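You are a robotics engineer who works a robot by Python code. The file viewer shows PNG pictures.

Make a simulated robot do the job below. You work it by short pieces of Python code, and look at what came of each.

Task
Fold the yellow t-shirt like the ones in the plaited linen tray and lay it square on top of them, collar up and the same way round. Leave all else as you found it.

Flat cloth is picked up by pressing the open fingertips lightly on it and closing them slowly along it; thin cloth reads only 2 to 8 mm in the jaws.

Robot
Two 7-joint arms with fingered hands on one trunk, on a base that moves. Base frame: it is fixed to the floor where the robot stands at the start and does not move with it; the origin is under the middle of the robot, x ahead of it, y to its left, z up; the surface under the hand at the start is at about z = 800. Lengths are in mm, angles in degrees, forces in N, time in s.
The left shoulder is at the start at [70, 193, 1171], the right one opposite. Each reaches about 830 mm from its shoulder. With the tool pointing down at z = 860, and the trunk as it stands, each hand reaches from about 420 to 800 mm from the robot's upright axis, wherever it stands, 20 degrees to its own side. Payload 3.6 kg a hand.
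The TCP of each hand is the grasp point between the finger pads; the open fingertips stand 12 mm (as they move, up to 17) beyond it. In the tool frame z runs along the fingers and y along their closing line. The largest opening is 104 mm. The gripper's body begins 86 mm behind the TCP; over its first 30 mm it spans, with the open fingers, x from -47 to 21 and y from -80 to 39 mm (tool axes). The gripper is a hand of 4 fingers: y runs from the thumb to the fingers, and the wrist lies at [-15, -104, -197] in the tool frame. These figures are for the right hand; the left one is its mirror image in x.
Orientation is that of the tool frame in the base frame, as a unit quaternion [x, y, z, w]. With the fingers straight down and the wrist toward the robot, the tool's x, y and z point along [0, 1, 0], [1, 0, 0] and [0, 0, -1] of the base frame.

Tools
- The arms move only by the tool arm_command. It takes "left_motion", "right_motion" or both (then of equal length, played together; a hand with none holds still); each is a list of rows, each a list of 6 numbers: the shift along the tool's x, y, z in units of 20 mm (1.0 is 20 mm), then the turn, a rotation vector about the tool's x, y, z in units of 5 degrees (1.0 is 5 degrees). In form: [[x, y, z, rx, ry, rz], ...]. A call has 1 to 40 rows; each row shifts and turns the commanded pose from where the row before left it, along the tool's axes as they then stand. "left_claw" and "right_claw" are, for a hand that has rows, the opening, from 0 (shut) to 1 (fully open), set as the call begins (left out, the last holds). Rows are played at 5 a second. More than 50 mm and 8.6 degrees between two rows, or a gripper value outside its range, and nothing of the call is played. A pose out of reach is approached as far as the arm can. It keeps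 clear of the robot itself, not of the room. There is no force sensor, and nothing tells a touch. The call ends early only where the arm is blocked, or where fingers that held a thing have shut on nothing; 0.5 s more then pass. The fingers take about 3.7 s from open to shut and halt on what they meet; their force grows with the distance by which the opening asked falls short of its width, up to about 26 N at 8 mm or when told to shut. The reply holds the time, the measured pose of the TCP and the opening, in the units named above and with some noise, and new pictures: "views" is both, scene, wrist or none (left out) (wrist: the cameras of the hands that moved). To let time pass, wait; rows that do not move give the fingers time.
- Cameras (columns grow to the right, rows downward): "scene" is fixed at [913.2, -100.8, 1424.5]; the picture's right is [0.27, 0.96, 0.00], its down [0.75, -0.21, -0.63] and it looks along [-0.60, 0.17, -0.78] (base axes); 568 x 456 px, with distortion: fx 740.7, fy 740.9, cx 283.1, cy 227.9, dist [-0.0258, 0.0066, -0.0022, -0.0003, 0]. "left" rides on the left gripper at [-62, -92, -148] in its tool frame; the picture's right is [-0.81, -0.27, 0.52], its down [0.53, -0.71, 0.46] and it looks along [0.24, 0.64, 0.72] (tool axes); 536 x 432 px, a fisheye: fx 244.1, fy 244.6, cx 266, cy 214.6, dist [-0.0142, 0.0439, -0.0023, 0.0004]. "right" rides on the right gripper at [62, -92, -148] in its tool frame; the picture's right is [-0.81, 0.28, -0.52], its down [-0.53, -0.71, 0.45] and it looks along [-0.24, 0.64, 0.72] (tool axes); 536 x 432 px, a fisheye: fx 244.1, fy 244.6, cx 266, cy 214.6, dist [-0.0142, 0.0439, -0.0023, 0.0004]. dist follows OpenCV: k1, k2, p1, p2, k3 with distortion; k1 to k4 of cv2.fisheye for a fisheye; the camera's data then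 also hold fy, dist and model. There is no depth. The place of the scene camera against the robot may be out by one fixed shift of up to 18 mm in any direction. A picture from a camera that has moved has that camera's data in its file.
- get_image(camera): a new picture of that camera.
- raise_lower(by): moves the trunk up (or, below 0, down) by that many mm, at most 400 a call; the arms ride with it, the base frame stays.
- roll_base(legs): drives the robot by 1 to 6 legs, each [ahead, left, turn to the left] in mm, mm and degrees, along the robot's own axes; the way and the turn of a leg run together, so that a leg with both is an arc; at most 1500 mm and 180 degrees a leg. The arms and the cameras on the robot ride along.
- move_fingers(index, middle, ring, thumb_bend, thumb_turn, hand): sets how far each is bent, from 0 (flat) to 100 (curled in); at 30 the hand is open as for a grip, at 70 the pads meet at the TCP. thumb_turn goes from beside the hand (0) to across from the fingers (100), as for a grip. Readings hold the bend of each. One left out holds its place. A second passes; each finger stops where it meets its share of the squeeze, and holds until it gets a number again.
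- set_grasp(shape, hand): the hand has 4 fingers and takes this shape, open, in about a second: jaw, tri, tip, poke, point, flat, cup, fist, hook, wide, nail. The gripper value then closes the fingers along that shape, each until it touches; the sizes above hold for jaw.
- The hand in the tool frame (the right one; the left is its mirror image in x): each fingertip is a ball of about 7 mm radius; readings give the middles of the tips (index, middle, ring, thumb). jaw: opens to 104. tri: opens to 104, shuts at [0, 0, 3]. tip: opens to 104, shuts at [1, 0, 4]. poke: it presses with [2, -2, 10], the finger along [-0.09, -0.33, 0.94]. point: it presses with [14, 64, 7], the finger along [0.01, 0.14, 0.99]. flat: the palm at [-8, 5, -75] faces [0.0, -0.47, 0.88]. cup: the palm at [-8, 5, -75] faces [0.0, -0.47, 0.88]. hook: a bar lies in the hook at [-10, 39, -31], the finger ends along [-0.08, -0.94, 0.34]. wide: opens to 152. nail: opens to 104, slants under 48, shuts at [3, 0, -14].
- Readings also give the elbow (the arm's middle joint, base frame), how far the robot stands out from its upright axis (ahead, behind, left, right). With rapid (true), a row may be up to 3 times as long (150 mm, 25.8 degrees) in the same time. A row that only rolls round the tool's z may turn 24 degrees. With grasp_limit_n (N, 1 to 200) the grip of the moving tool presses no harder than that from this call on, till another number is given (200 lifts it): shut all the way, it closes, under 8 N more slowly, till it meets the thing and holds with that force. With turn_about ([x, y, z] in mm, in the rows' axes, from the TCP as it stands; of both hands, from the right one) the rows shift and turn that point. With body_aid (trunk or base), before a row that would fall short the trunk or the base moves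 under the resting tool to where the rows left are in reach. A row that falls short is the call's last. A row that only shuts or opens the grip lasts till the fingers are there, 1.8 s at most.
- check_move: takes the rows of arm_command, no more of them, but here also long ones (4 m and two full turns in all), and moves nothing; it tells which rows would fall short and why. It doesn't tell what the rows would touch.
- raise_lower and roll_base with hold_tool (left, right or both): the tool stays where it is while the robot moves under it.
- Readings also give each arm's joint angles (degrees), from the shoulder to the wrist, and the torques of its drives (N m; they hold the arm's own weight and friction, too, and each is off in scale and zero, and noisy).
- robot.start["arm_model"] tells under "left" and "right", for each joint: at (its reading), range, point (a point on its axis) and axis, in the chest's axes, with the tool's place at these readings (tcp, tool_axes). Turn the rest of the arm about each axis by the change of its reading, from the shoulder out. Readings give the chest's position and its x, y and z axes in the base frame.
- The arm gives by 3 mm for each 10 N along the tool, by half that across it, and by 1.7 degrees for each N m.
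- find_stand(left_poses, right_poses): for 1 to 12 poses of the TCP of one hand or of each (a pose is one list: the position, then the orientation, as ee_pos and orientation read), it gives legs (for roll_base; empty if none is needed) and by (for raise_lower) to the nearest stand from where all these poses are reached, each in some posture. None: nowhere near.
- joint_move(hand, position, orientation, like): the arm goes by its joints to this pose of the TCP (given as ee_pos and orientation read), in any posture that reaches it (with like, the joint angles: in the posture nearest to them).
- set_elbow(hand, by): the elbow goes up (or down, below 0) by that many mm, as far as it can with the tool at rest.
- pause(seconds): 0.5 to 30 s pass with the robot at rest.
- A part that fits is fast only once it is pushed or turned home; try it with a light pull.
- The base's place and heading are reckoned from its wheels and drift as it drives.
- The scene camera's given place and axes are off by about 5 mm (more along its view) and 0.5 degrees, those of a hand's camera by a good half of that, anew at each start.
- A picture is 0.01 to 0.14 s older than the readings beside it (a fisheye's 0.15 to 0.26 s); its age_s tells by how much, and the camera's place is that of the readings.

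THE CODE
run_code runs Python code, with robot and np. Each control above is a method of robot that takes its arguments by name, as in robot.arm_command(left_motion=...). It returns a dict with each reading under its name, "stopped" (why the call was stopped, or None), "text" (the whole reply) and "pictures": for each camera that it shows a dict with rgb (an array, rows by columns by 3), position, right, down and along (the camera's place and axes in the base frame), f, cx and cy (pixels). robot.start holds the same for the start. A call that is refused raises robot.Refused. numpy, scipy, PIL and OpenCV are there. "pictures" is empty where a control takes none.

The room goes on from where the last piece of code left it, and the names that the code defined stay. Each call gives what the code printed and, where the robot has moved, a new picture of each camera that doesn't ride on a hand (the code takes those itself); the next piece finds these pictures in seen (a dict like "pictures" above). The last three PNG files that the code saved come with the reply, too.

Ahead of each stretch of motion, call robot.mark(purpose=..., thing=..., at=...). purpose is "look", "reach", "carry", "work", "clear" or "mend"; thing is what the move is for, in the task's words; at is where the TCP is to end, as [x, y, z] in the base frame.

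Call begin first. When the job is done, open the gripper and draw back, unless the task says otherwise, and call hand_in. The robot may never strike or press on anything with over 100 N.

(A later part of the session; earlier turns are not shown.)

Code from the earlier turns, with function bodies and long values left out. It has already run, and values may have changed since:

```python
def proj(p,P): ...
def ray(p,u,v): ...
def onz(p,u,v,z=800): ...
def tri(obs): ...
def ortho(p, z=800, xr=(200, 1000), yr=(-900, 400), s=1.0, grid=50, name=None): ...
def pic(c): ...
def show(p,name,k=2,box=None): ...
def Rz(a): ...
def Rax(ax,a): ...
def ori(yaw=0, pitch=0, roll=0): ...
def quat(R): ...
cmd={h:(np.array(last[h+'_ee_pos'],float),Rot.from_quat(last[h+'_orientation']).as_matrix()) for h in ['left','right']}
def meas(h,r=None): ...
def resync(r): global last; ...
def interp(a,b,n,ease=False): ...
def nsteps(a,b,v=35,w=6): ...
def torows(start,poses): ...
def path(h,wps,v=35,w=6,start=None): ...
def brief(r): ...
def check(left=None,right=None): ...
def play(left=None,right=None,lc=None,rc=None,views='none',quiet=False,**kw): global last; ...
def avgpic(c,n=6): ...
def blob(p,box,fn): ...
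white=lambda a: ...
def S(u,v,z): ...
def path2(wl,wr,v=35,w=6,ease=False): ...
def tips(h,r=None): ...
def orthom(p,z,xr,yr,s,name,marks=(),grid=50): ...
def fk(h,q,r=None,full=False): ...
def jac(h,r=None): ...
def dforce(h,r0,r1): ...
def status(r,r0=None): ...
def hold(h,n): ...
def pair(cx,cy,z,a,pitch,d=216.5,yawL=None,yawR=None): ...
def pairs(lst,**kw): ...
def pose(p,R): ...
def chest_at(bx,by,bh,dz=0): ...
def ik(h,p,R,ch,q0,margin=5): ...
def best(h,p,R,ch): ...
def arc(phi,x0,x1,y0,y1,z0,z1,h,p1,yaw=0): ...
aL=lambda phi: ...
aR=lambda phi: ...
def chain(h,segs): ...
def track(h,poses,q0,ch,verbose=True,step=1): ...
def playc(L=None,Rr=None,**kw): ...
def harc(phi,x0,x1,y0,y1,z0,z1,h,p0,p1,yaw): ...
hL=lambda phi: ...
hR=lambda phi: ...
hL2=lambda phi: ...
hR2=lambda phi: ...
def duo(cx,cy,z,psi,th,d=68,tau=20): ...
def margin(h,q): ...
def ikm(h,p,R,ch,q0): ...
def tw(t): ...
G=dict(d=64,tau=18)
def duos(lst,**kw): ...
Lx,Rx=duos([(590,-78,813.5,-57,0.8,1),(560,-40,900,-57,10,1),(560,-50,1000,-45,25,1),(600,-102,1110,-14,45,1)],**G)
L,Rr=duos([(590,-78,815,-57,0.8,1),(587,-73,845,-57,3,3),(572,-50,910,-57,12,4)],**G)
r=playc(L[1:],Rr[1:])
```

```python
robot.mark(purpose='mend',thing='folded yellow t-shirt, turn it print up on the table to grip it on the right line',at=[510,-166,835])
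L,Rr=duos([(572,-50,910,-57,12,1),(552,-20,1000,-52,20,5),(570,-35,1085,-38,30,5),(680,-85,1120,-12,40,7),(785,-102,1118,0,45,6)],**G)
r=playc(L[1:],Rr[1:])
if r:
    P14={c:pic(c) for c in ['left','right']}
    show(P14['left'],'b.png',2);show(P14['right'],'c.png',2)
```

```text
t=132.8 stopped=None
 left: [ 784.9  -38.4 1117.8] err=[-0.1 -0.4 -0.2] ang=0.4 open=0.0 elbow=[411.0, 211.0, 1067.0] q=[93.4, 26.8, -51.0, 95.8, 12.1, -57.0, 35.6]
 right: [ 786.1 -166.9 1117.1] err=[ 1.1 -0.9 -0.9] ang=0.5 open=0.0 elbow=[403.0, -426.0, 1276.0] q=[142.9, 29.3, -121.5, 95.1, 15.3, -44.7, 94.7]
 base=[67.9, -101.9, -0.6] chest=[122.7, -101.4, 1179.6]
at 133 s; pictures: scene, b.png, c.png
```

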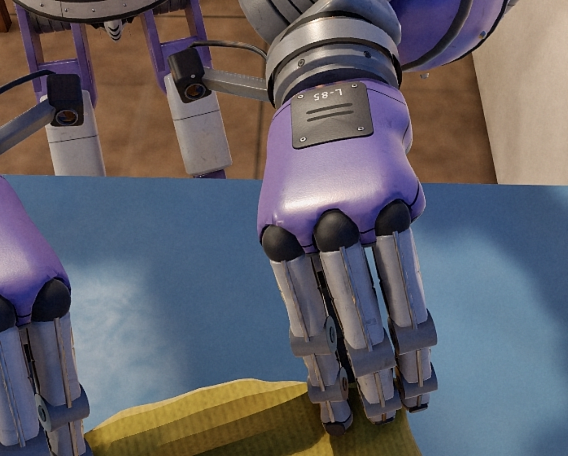

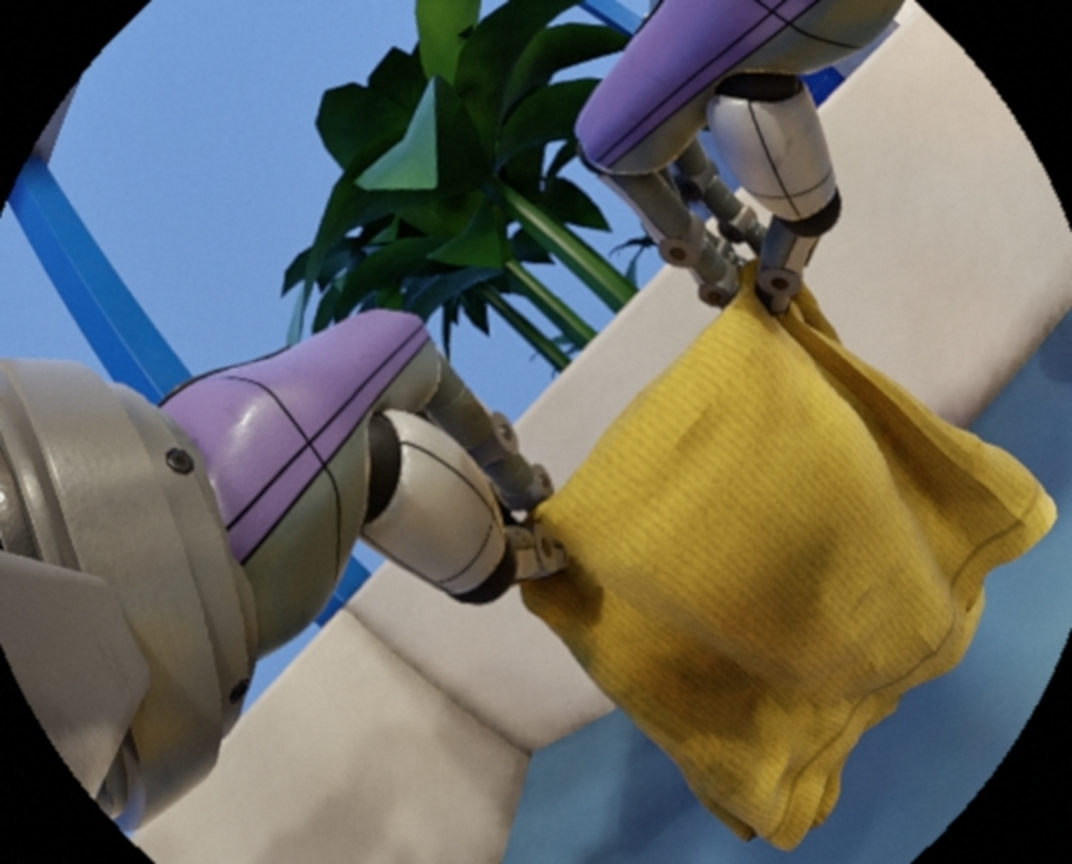

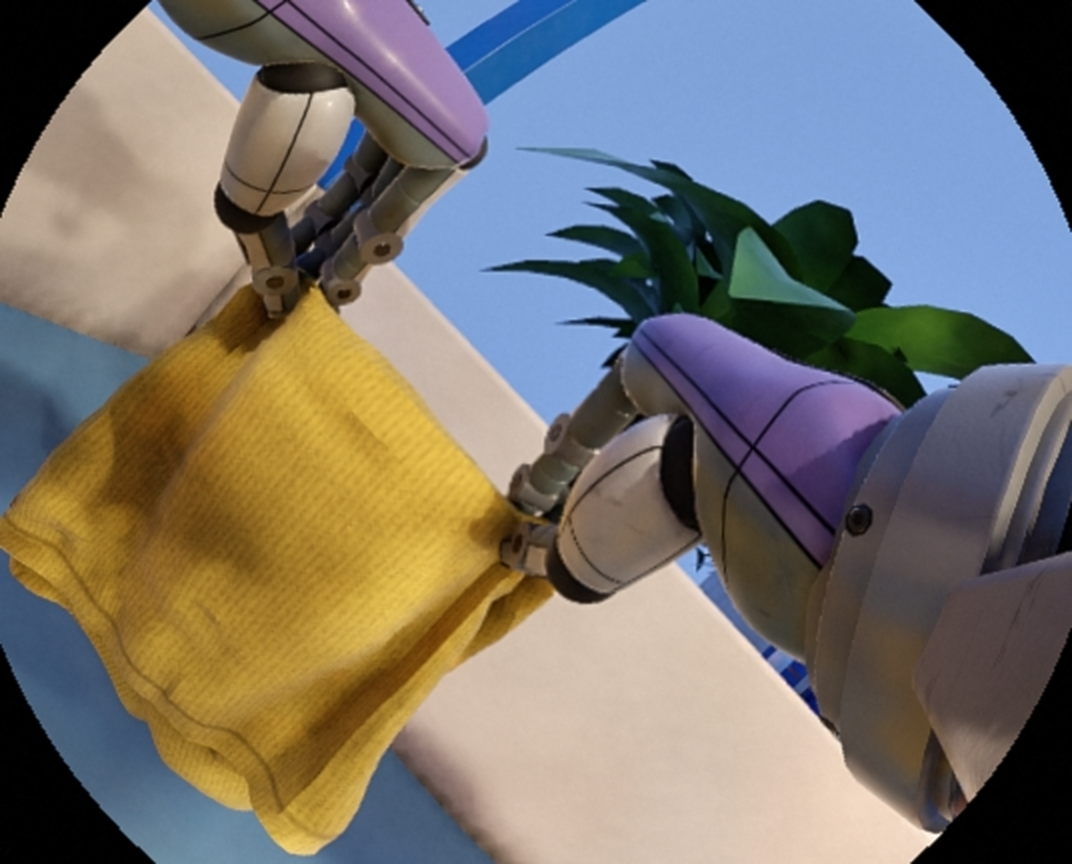

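```python
L,Rr=duos([(785,-102,1118,0,45,1),(803,-102,1098,0,45,2),(795,-102,1072,0,44,2),(750,-102,1035,0,42,4),(650,-102,942,0,36,8),(562,-102,860,0,28,7),(535,-102,840,0,25,2),(522,-102,832,0,24,2)],**G)
r=playc(L[1:],Rr[1:])
if r:
    P14={c:pic(c) for c in ['left','right']}
    show(P14['left'],'b.png',2);show(P14['right'],'c.png',2)
```

```text
t=142.3 stopped=None
 left: [521.7 -37.5 832.8] err=[-0.3  0.5  0.8] ang=0.3 open=0.0 elbow=[247.0, 276.0, 941.0] q=[49.4, 40.9, -61.2, 131.2, -13.6, -69.9, 55.0]
 right: [ 522.  -165.8  832.5] err=[0.  0.2 0.5] ang=0.3 open=0.0 elbow=[394.0, -466.0, 1108.0] q=[107.8, 37.5, -125.7, 130.9, -7.9, -79.4, 103.4]
 base=[67.9, -101.9, -0.6] chest=[122.4, -101.4, 1180.2]
at 143 s; pictures: scene, b.png, c.png
```

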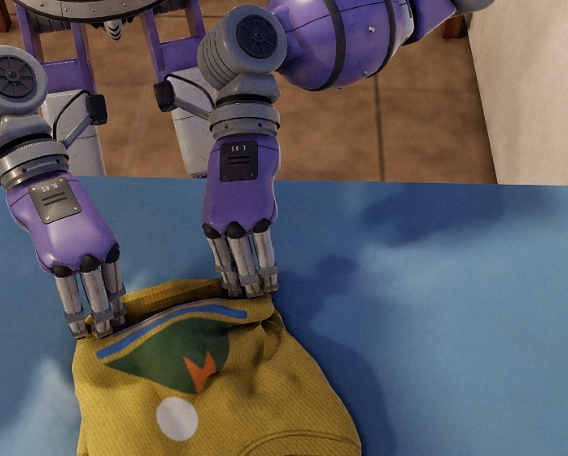

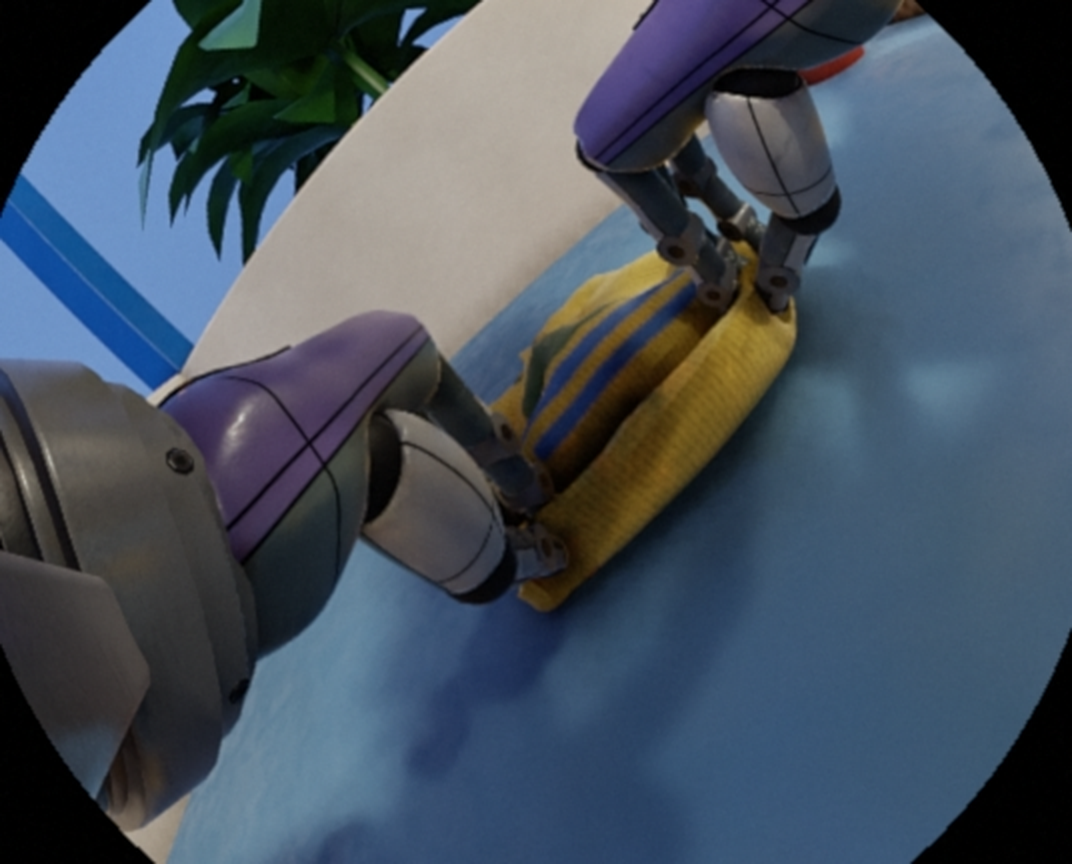

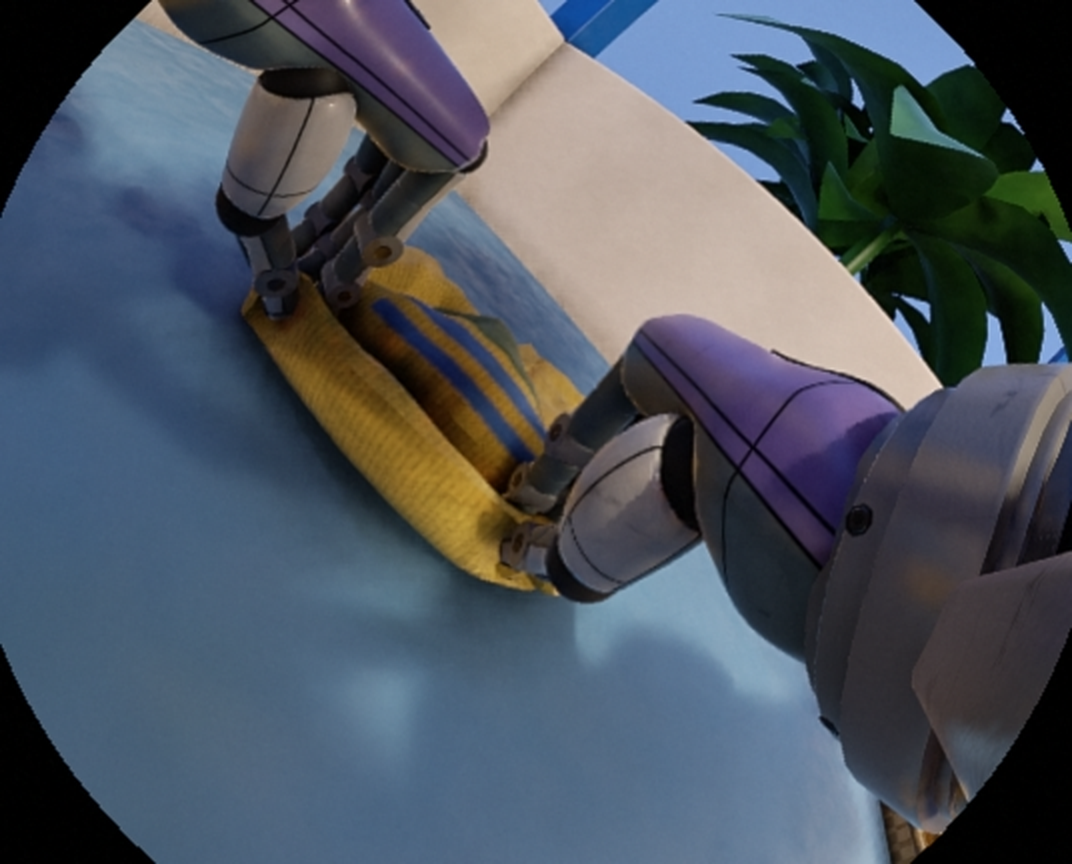

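```python
L,Rr=duos([(522,-102,832,0,24,1),(520,-102,838,0,22,4),(516,-102,865,0,14,3),(560,-102,925,0,0,5)],**G)
r=playc(L[1:],Rr[1:],lc=0.35,rc=0.35)
if r:
    P15={c:avgpic(c,2) for c in ['left','right','scene']}
    orthom(P15['left'],822,(450,850),(-300,100),2.5,'a.png')
    orthom(P15['right'],822,(450,850),(-300,100),2.5,'b.png')
    show(P15['left'],'c.png',2)
```

```text
t=148.9 stopped=None
 left: [559.1 -37.5 925.5] err=[-0.9  0.5  0.5] ang=0.3 open=37.2 elbow=[349.0, 240.0, 991.0] q=[72.9, 32.5, -47.0, 123.0, 35.7, -93.8, 42.4]
 right: [ 559.9 -165.8  925.5] err=[-0.1  0.2  0.5] ang=0.1 open=37.6 elbow=[391.0, -476.0, 1216.0] q=[130.7, 40.2, -114.6, 122.6, 51.1, -58.3, 79.3]
 base=[67.9, -101.9, -0.6] chest=[122.2, -101.5, 1180.8]
at 149 s; pictures: scene, a.png, b.png, c.png
```

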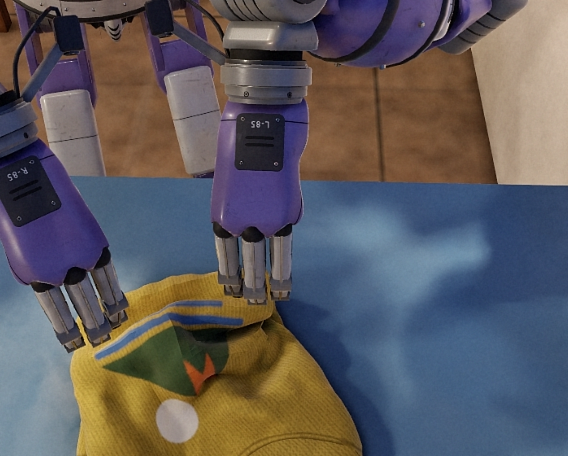

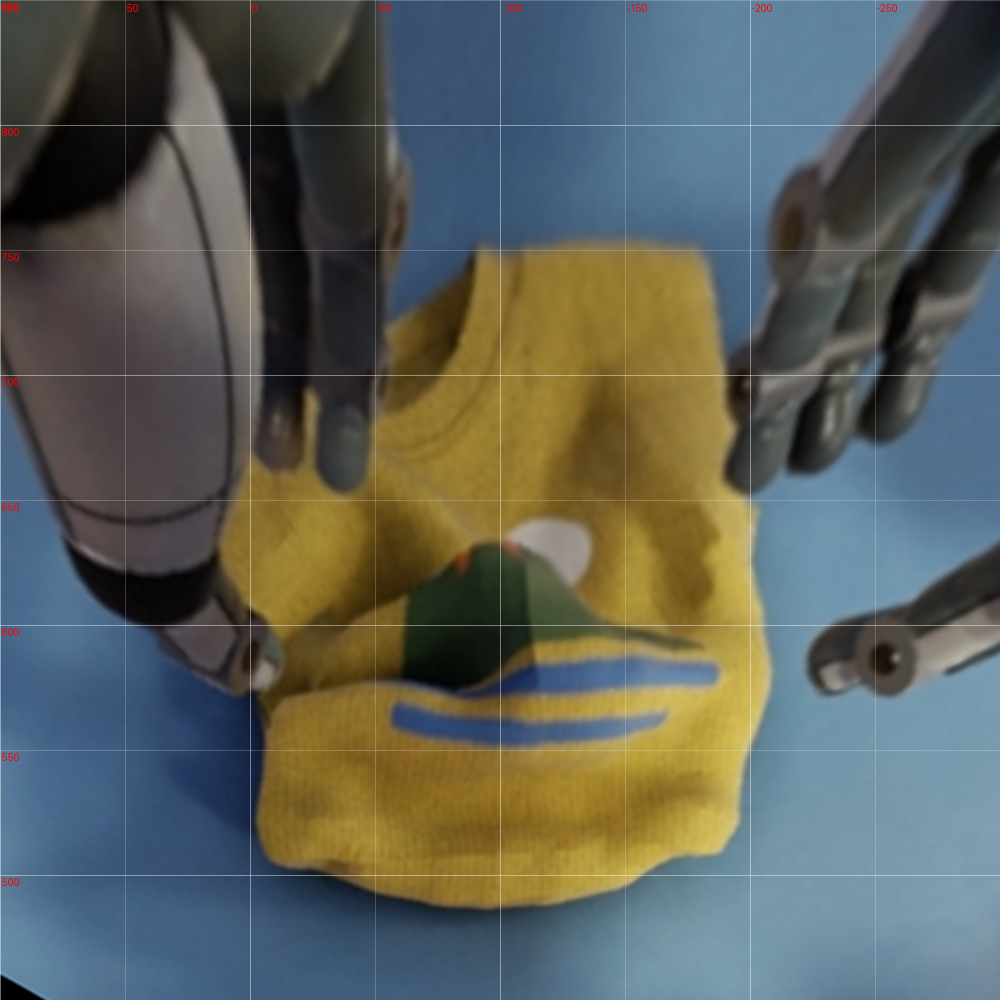

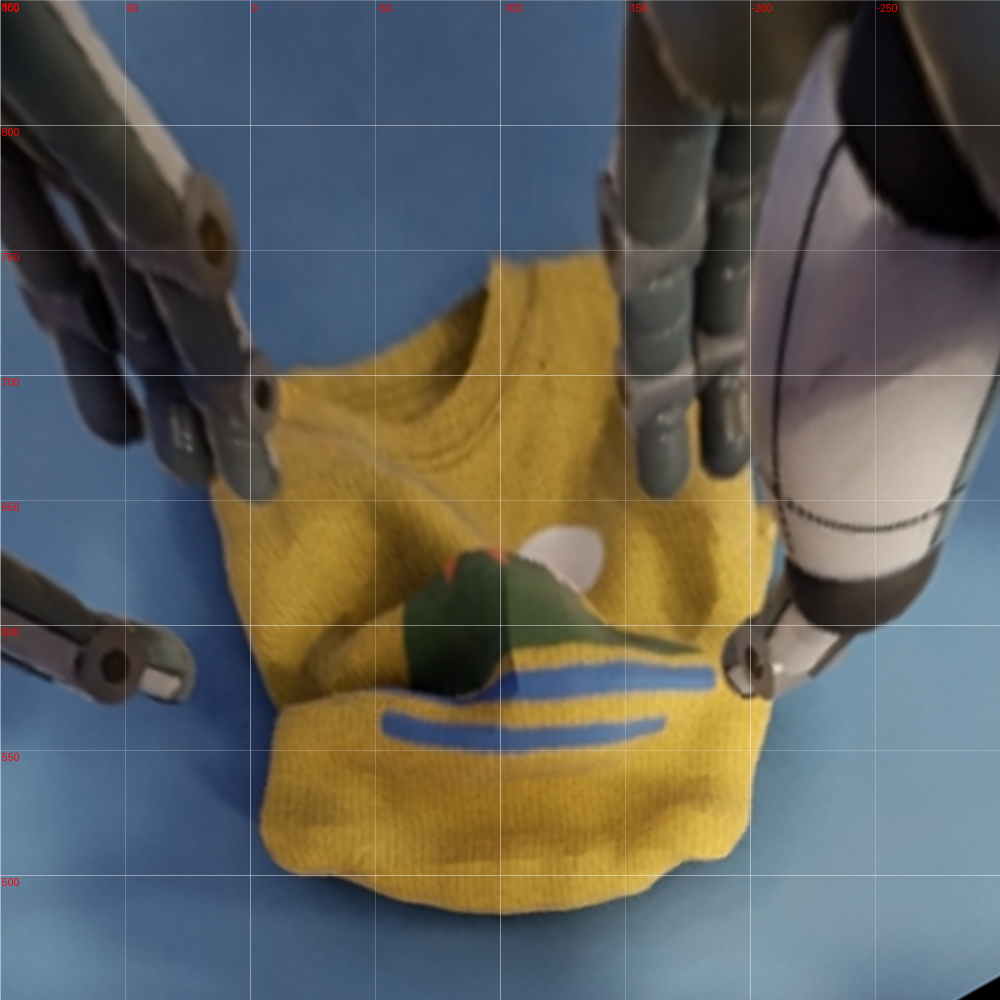

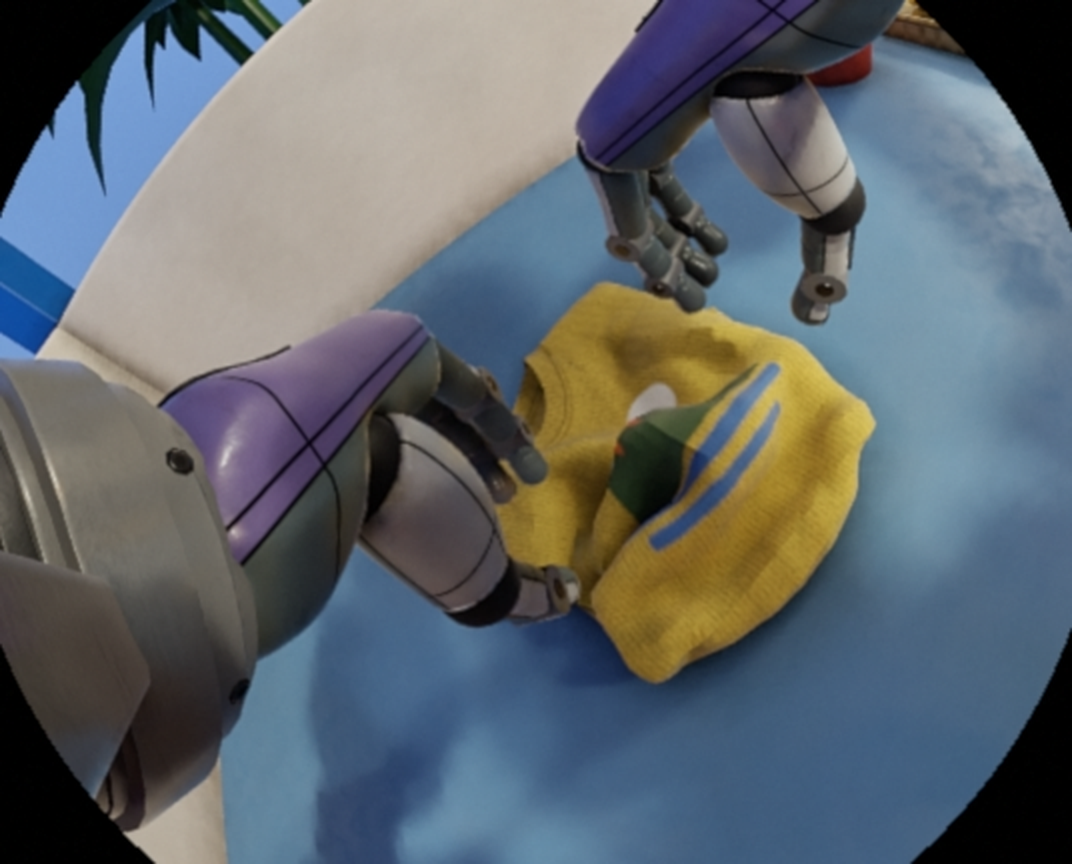

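```python
P15={c:avgpic(c,3) for c in ['left','right','scene']}
show(P15['right'],'a.png',5,box=(80,120,300,350))
show(P15['left'],'b.png',5,box=(230,120,450,350))
show(P15['scene'],'c.png',3.5,box=(50,250,390,456))
```

```text
at 149 s; pictures: a.png, b.png, c.png
```

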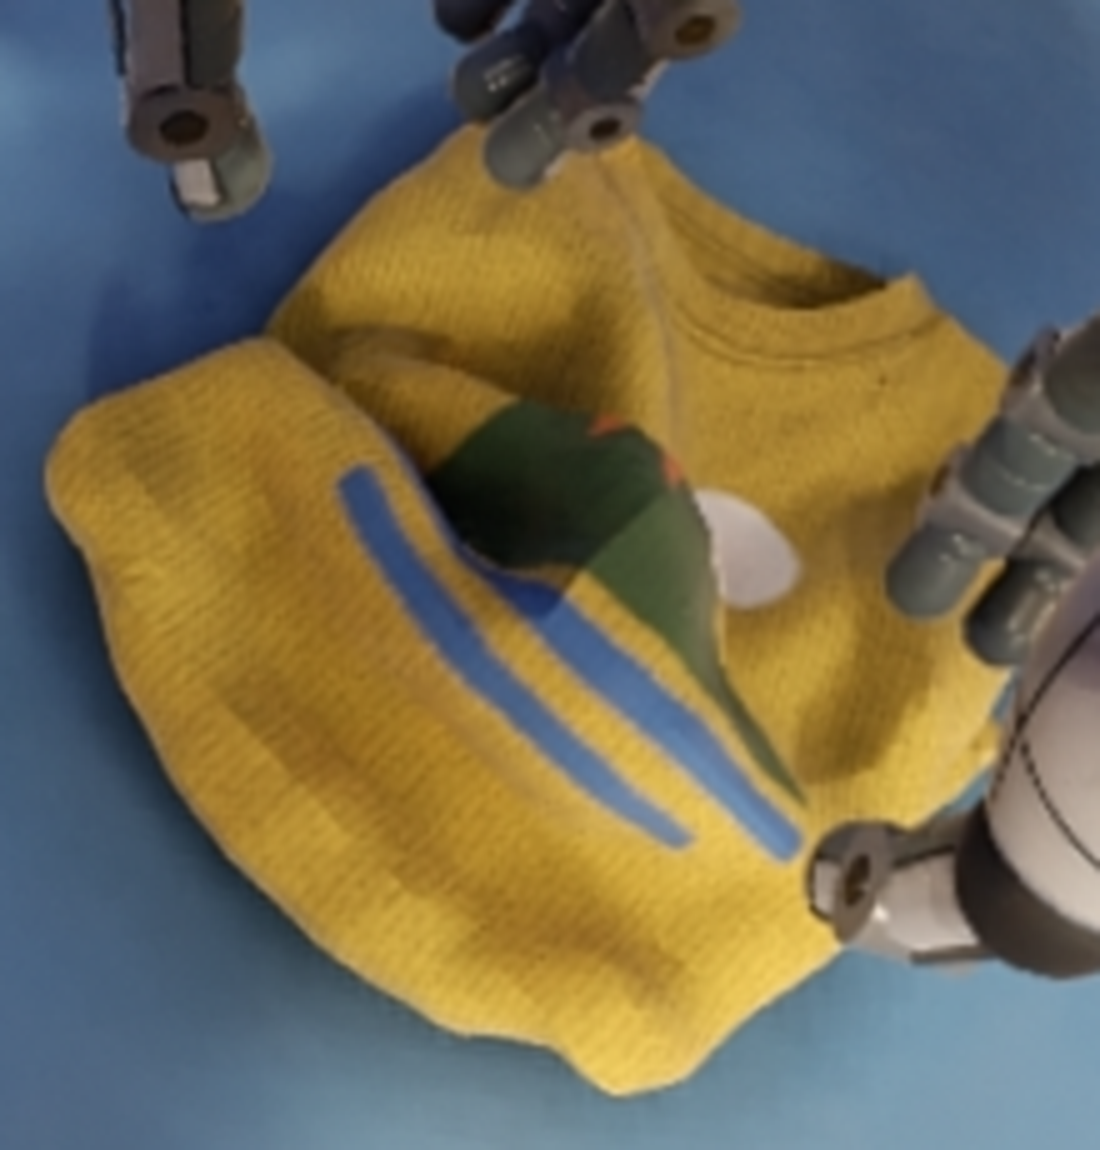

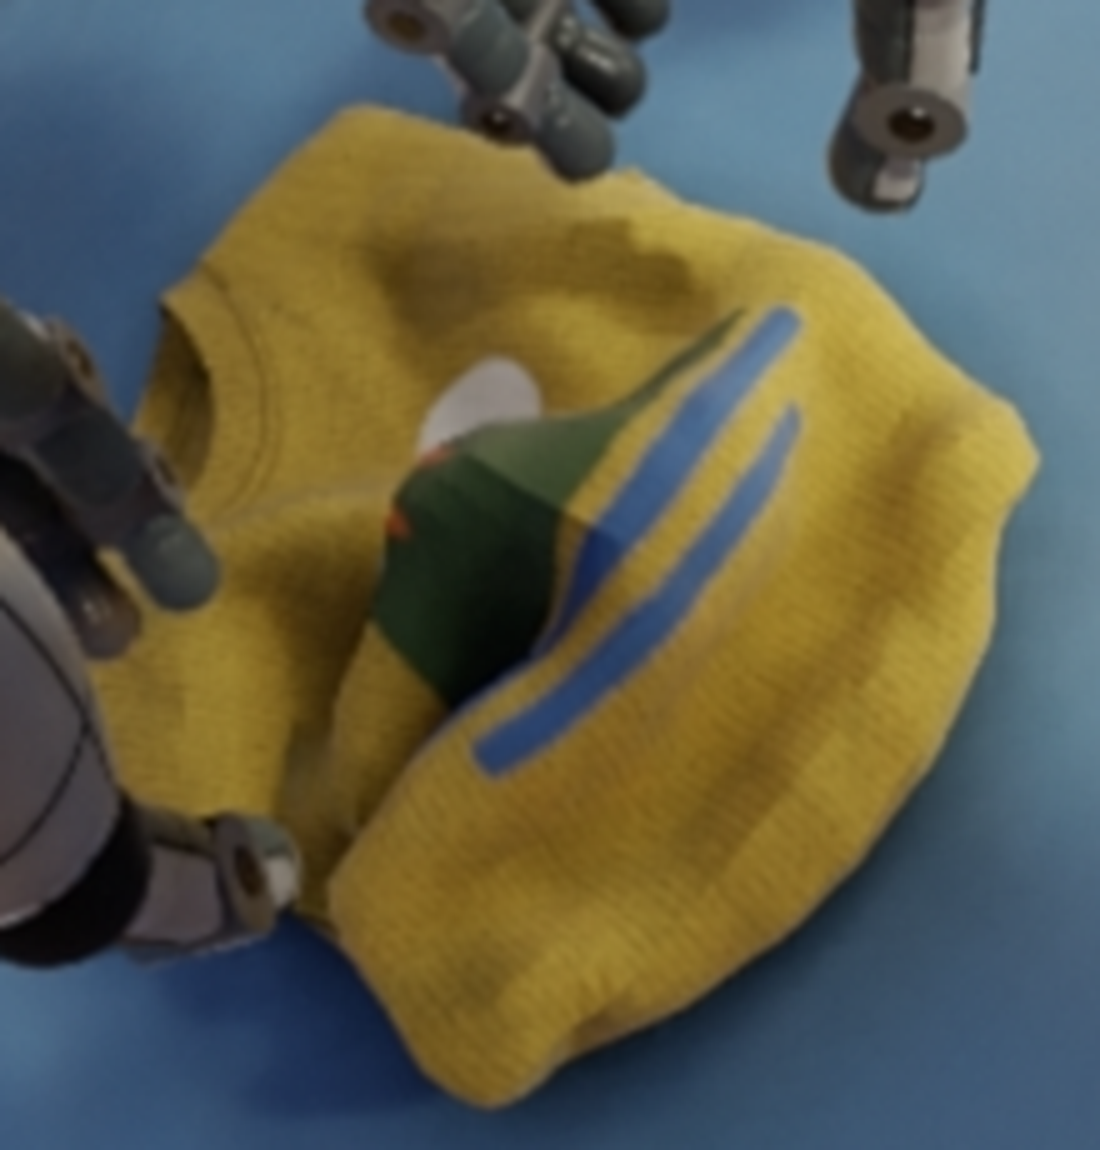

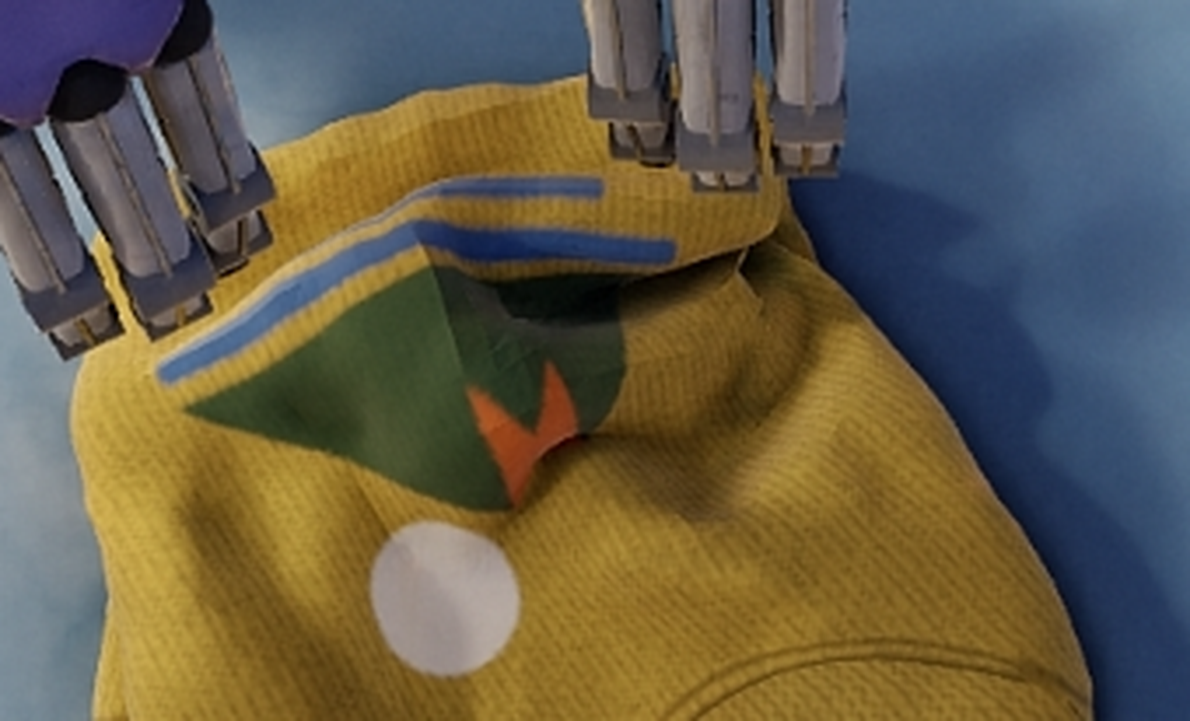

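```python
robot.mark(purpose='mend',thing='yellow t-shirt, take it by the shoulders',at=[730,-165,900])
L=chain('left',[((690,40,915),ori(0,0),6)])
Rr=chain('right',[((735,-190,915),ori(10,0),6)])
r=playc(L,Rr)
if r:
    P16={c:avgpic(c,3) for c in ['left','right','scene']}
    orthom(P16['left'],815,(450,850),(-300,100),2.5,'a.png')
    orthom(P16['right'],815,(450,850),(-300,100),2.5,'b.png')
    show(P16['right'],'c.png',2)
```

```text
t=150.7 stopped=None
 left: [690.   39.4 915.3] err=[ 0.  -0.6  0.3] ang=0.4 open=37.2 elbow=[376.0, 228.0, 1015.0] q=[80.0, 29.8, -44.3, 94.3, 32.1, -85.2, 40.2]
 right: [ 734.8 -190.2  914.1] err=[-0.2 -0.2 -0.9] ang=0.3 open=37.6 elbow=[430.0, -407.0, 1199.0] q=[125.7, 25.8, -114.6, 77.4, 70.7, -45.3, 55.1]
 base=[67.9, -101.9, -0.6] chest=[122.1, -101.6, 1180.6]
at 151 s; pictures: scene, a.png, b.png, c.png
```

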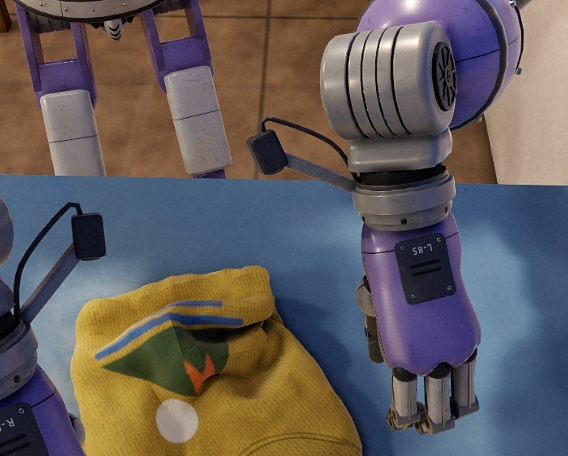

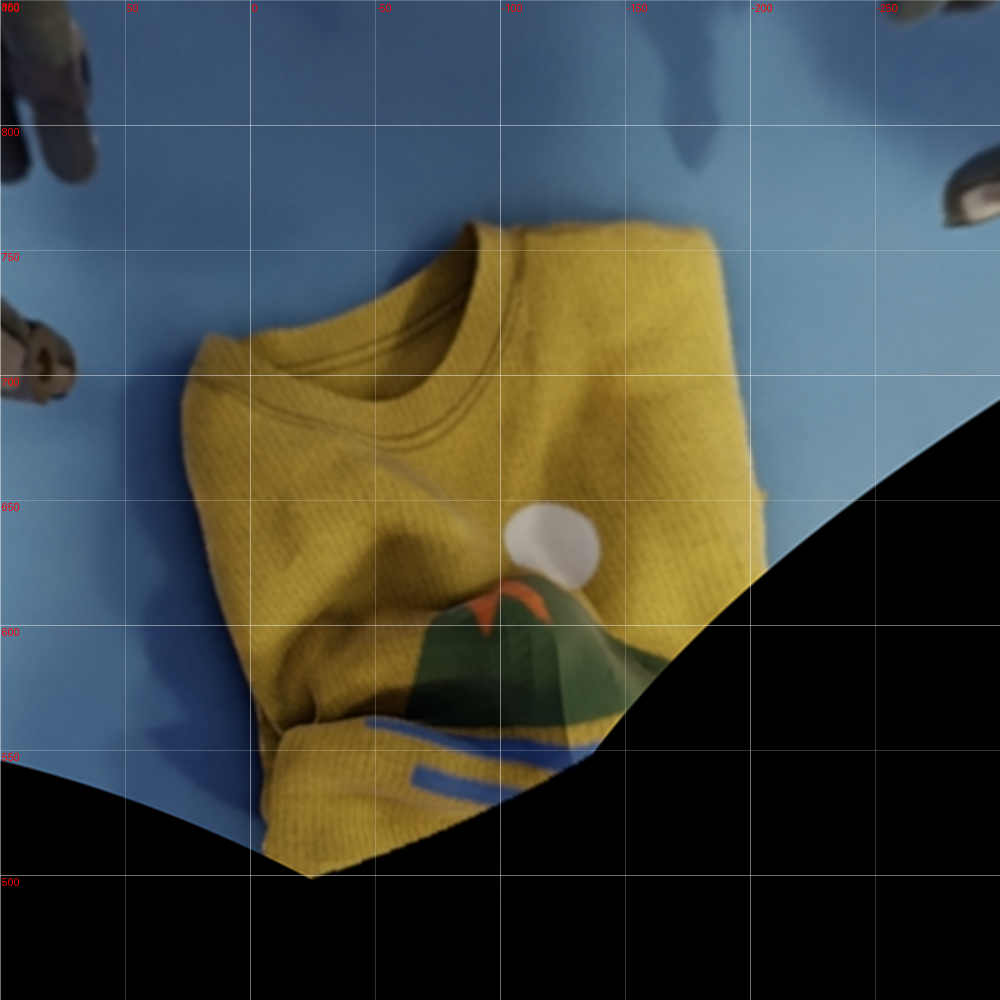

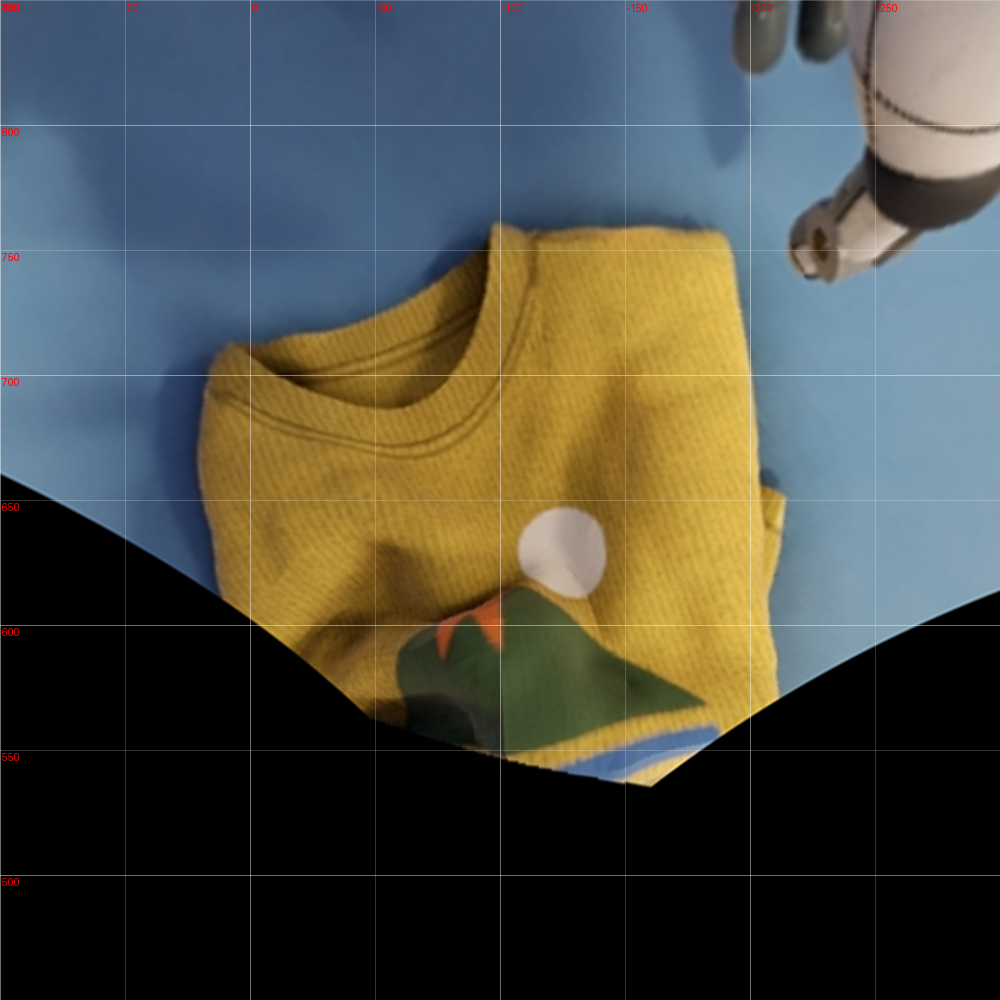

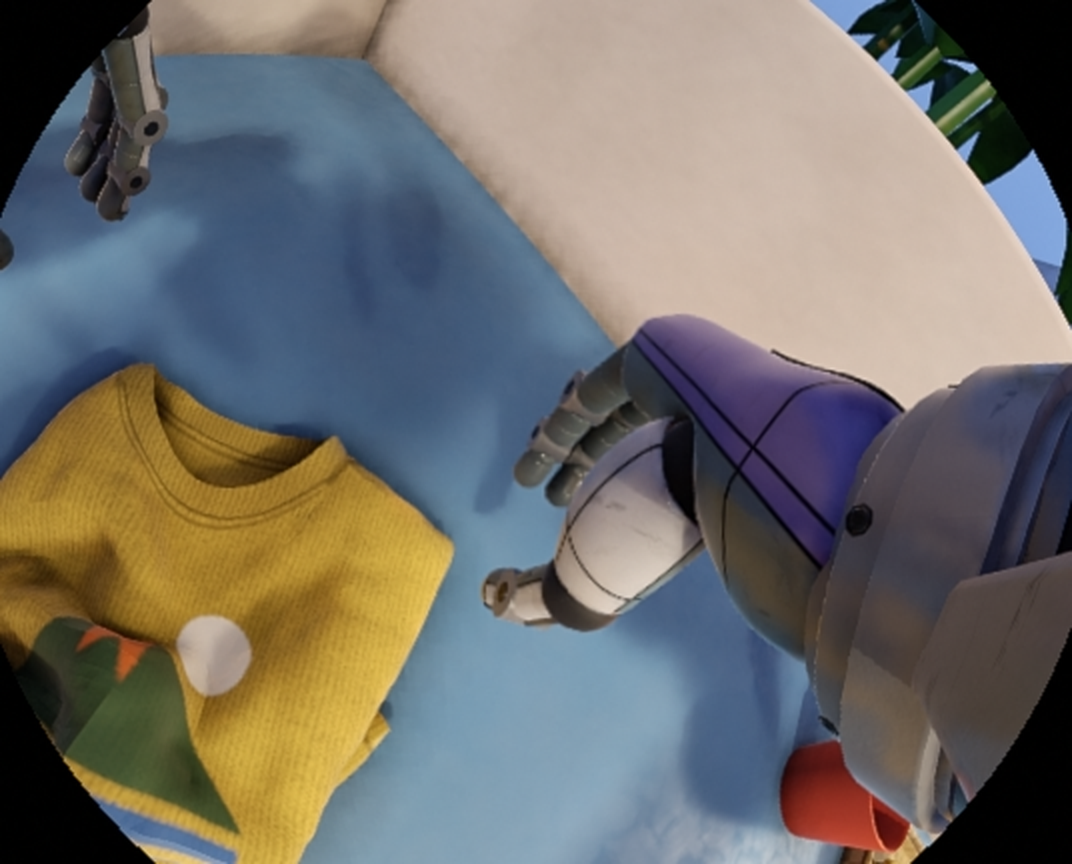

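```python
robot.mark(purpose='mend',thing='yellow t-shirt, draw the collar half straight',at=[745,-125,813])
G2=dict(d=67.5,tau=18)
L,Rr=duos([(723,-61,860,19.5,0,4),(723,-61,826,19.5,0,3),(723,-61,812.5,19.5,-1,2)],**G2)
print(L[-1][0],Rr[-1][0])
r=playc(L,Rr,lc=0.3,rc=0.3)
if r:
    status(r)
    P17={c:pic(c) for c in ['left','right']}
    show(P17['left'],'b.png',3,box=(180,60,480,360));show(P17['right'],'c.png',3,box=(56,60,356,360))
```

```text
[700.468037     2.62830065 812.5       ] [ 745.531963   -124.62830065  812.5       ]
t=152.9 stopped=None
 left: [700.8   2.1 815. ] err=[ 0.3 -0.5  2.5] ang=0.4 open=29.6 elbow=[369.0, 187.0, 980.0] q=[74.0, 22.1, -48.8, 81.9, 22.8, -73.6, 43.3]
 right: [ 744.9 -124.5  814.1] err=[-0.6  0.1  1.6] ang=0.5 open=28.9 elbow=[443.0, -340.0, 1109.0] q=[107.6, 13.3, -105.2, 50.1, 94.5, -34.6, -0.7]
 base=[67.9, -101.9, -0.6] chest=[121.6, -101.6, 1181.2]
  left [700.8   2.1 815. ] err [ 0.3 -0.5  2.5] open 29.6 tipz [811.1 810.  814.3 812.5] F 
  right [ 744.9 -124.5  814.1] err [-0.6  0.1  1.6] open 28.9 tipz [810.2 809.6 812.4 812.1] F
at 153 s; pictures: scene, b.png, c.png
```

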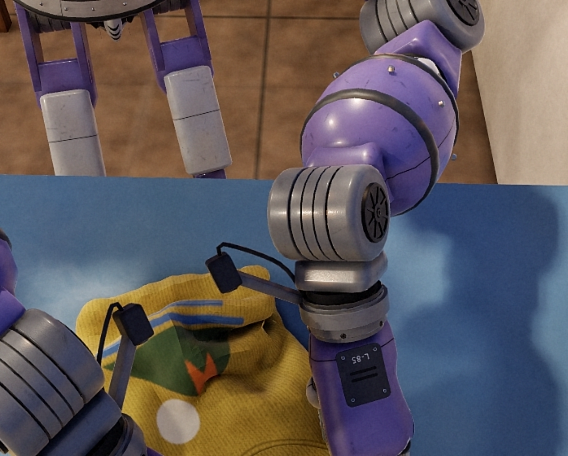

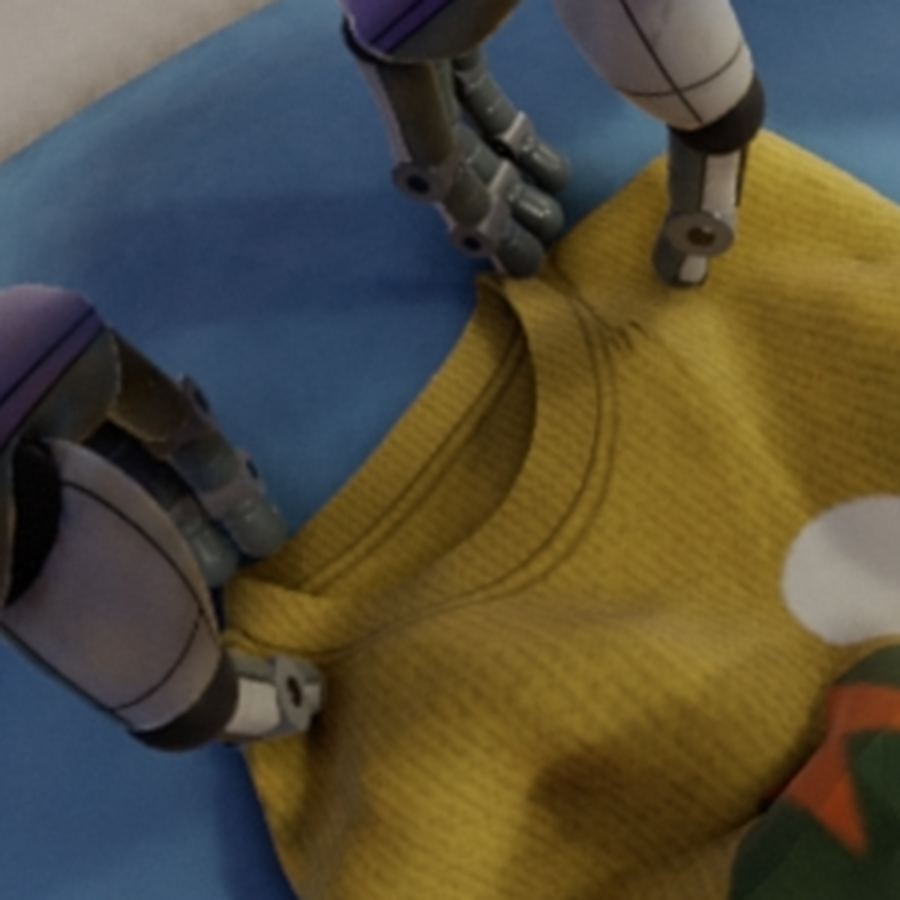

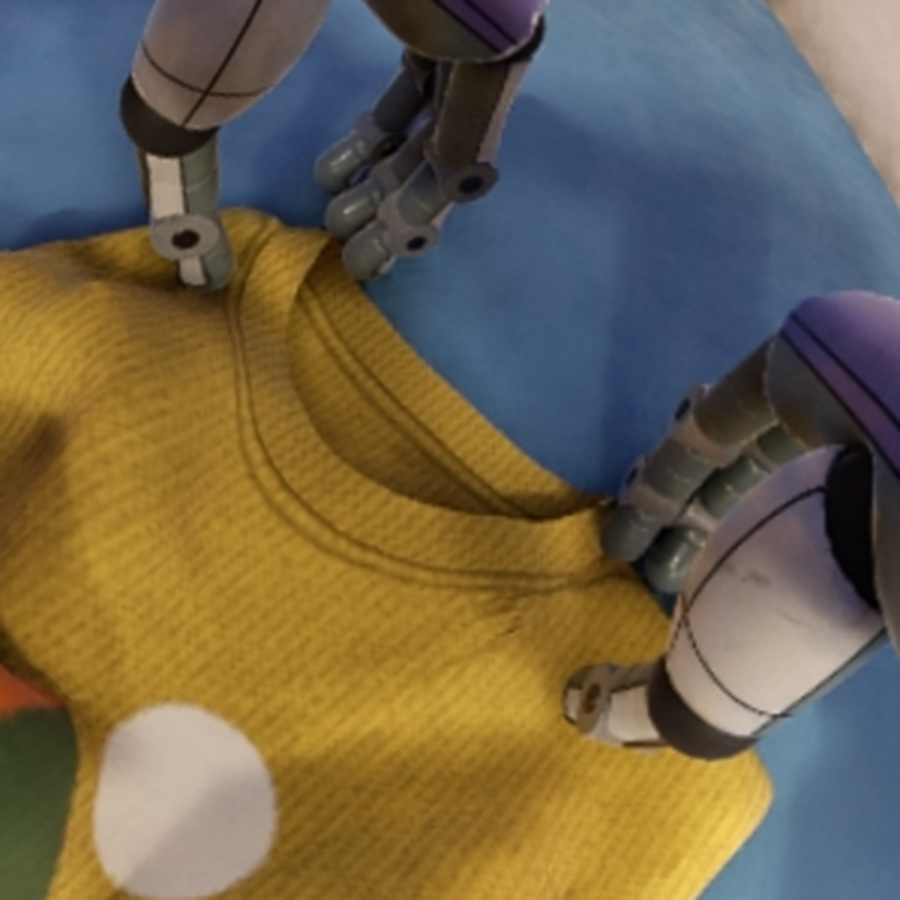

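```python
L,Rr=duos([(723,-61,812.5,19.5,-1,1),(715,-64,812.5,19.5,-1,4),(715,-64,812.5,19.5,-1,3)],**G2)
r=playc(L[1:],Rr[1:],lc=0,rc=0,quiet=True)
L,Rr=duos([(715,-64,812.5,19.5,-1,1),(716,-66,838,19,0,3),(738,-95,840,9,0,4),(752,-122,836,0,0,4)],**G2)
r=playc(L[1:],Rr[1:])
if r:
    P17={c:pic(c) for c in ['left','right']}
    orthom(P17['left'],820,(450,850),(-300,100),2.5,'a.png')
    orthom(P17['right'],820,(450,850),(-300,100),2.5,'b.png')
    show(P17['right'],'c.png',2)
```

```text
t=157.6 stopped=None
 left: [752.1 -55.3 836.5] err=[ 0.1 -0.8  0.5] ang=0.3 open=0.0 elbow=[409.0, 139.0, 1016.0] q=[84.5, 13.1, -51.0, 62.2, 36.1, -62.0, 18.7]
 right: [ 751.6 -189.7  835.7] err=[-0.4 -0.2 -0.3] ang=0.6 open=0.0 elbow=[438.0, -386.0, 1145.0] q=[115.2, 21.8, -114.1, 64.0, 75.1, -34.5, 38.8]
 base=[67.9, -101.9, -0.6] chest=[122.5, -101.6, 1180.5]
at 158 s; pictures: scene, a.png, b.png, c.png
```

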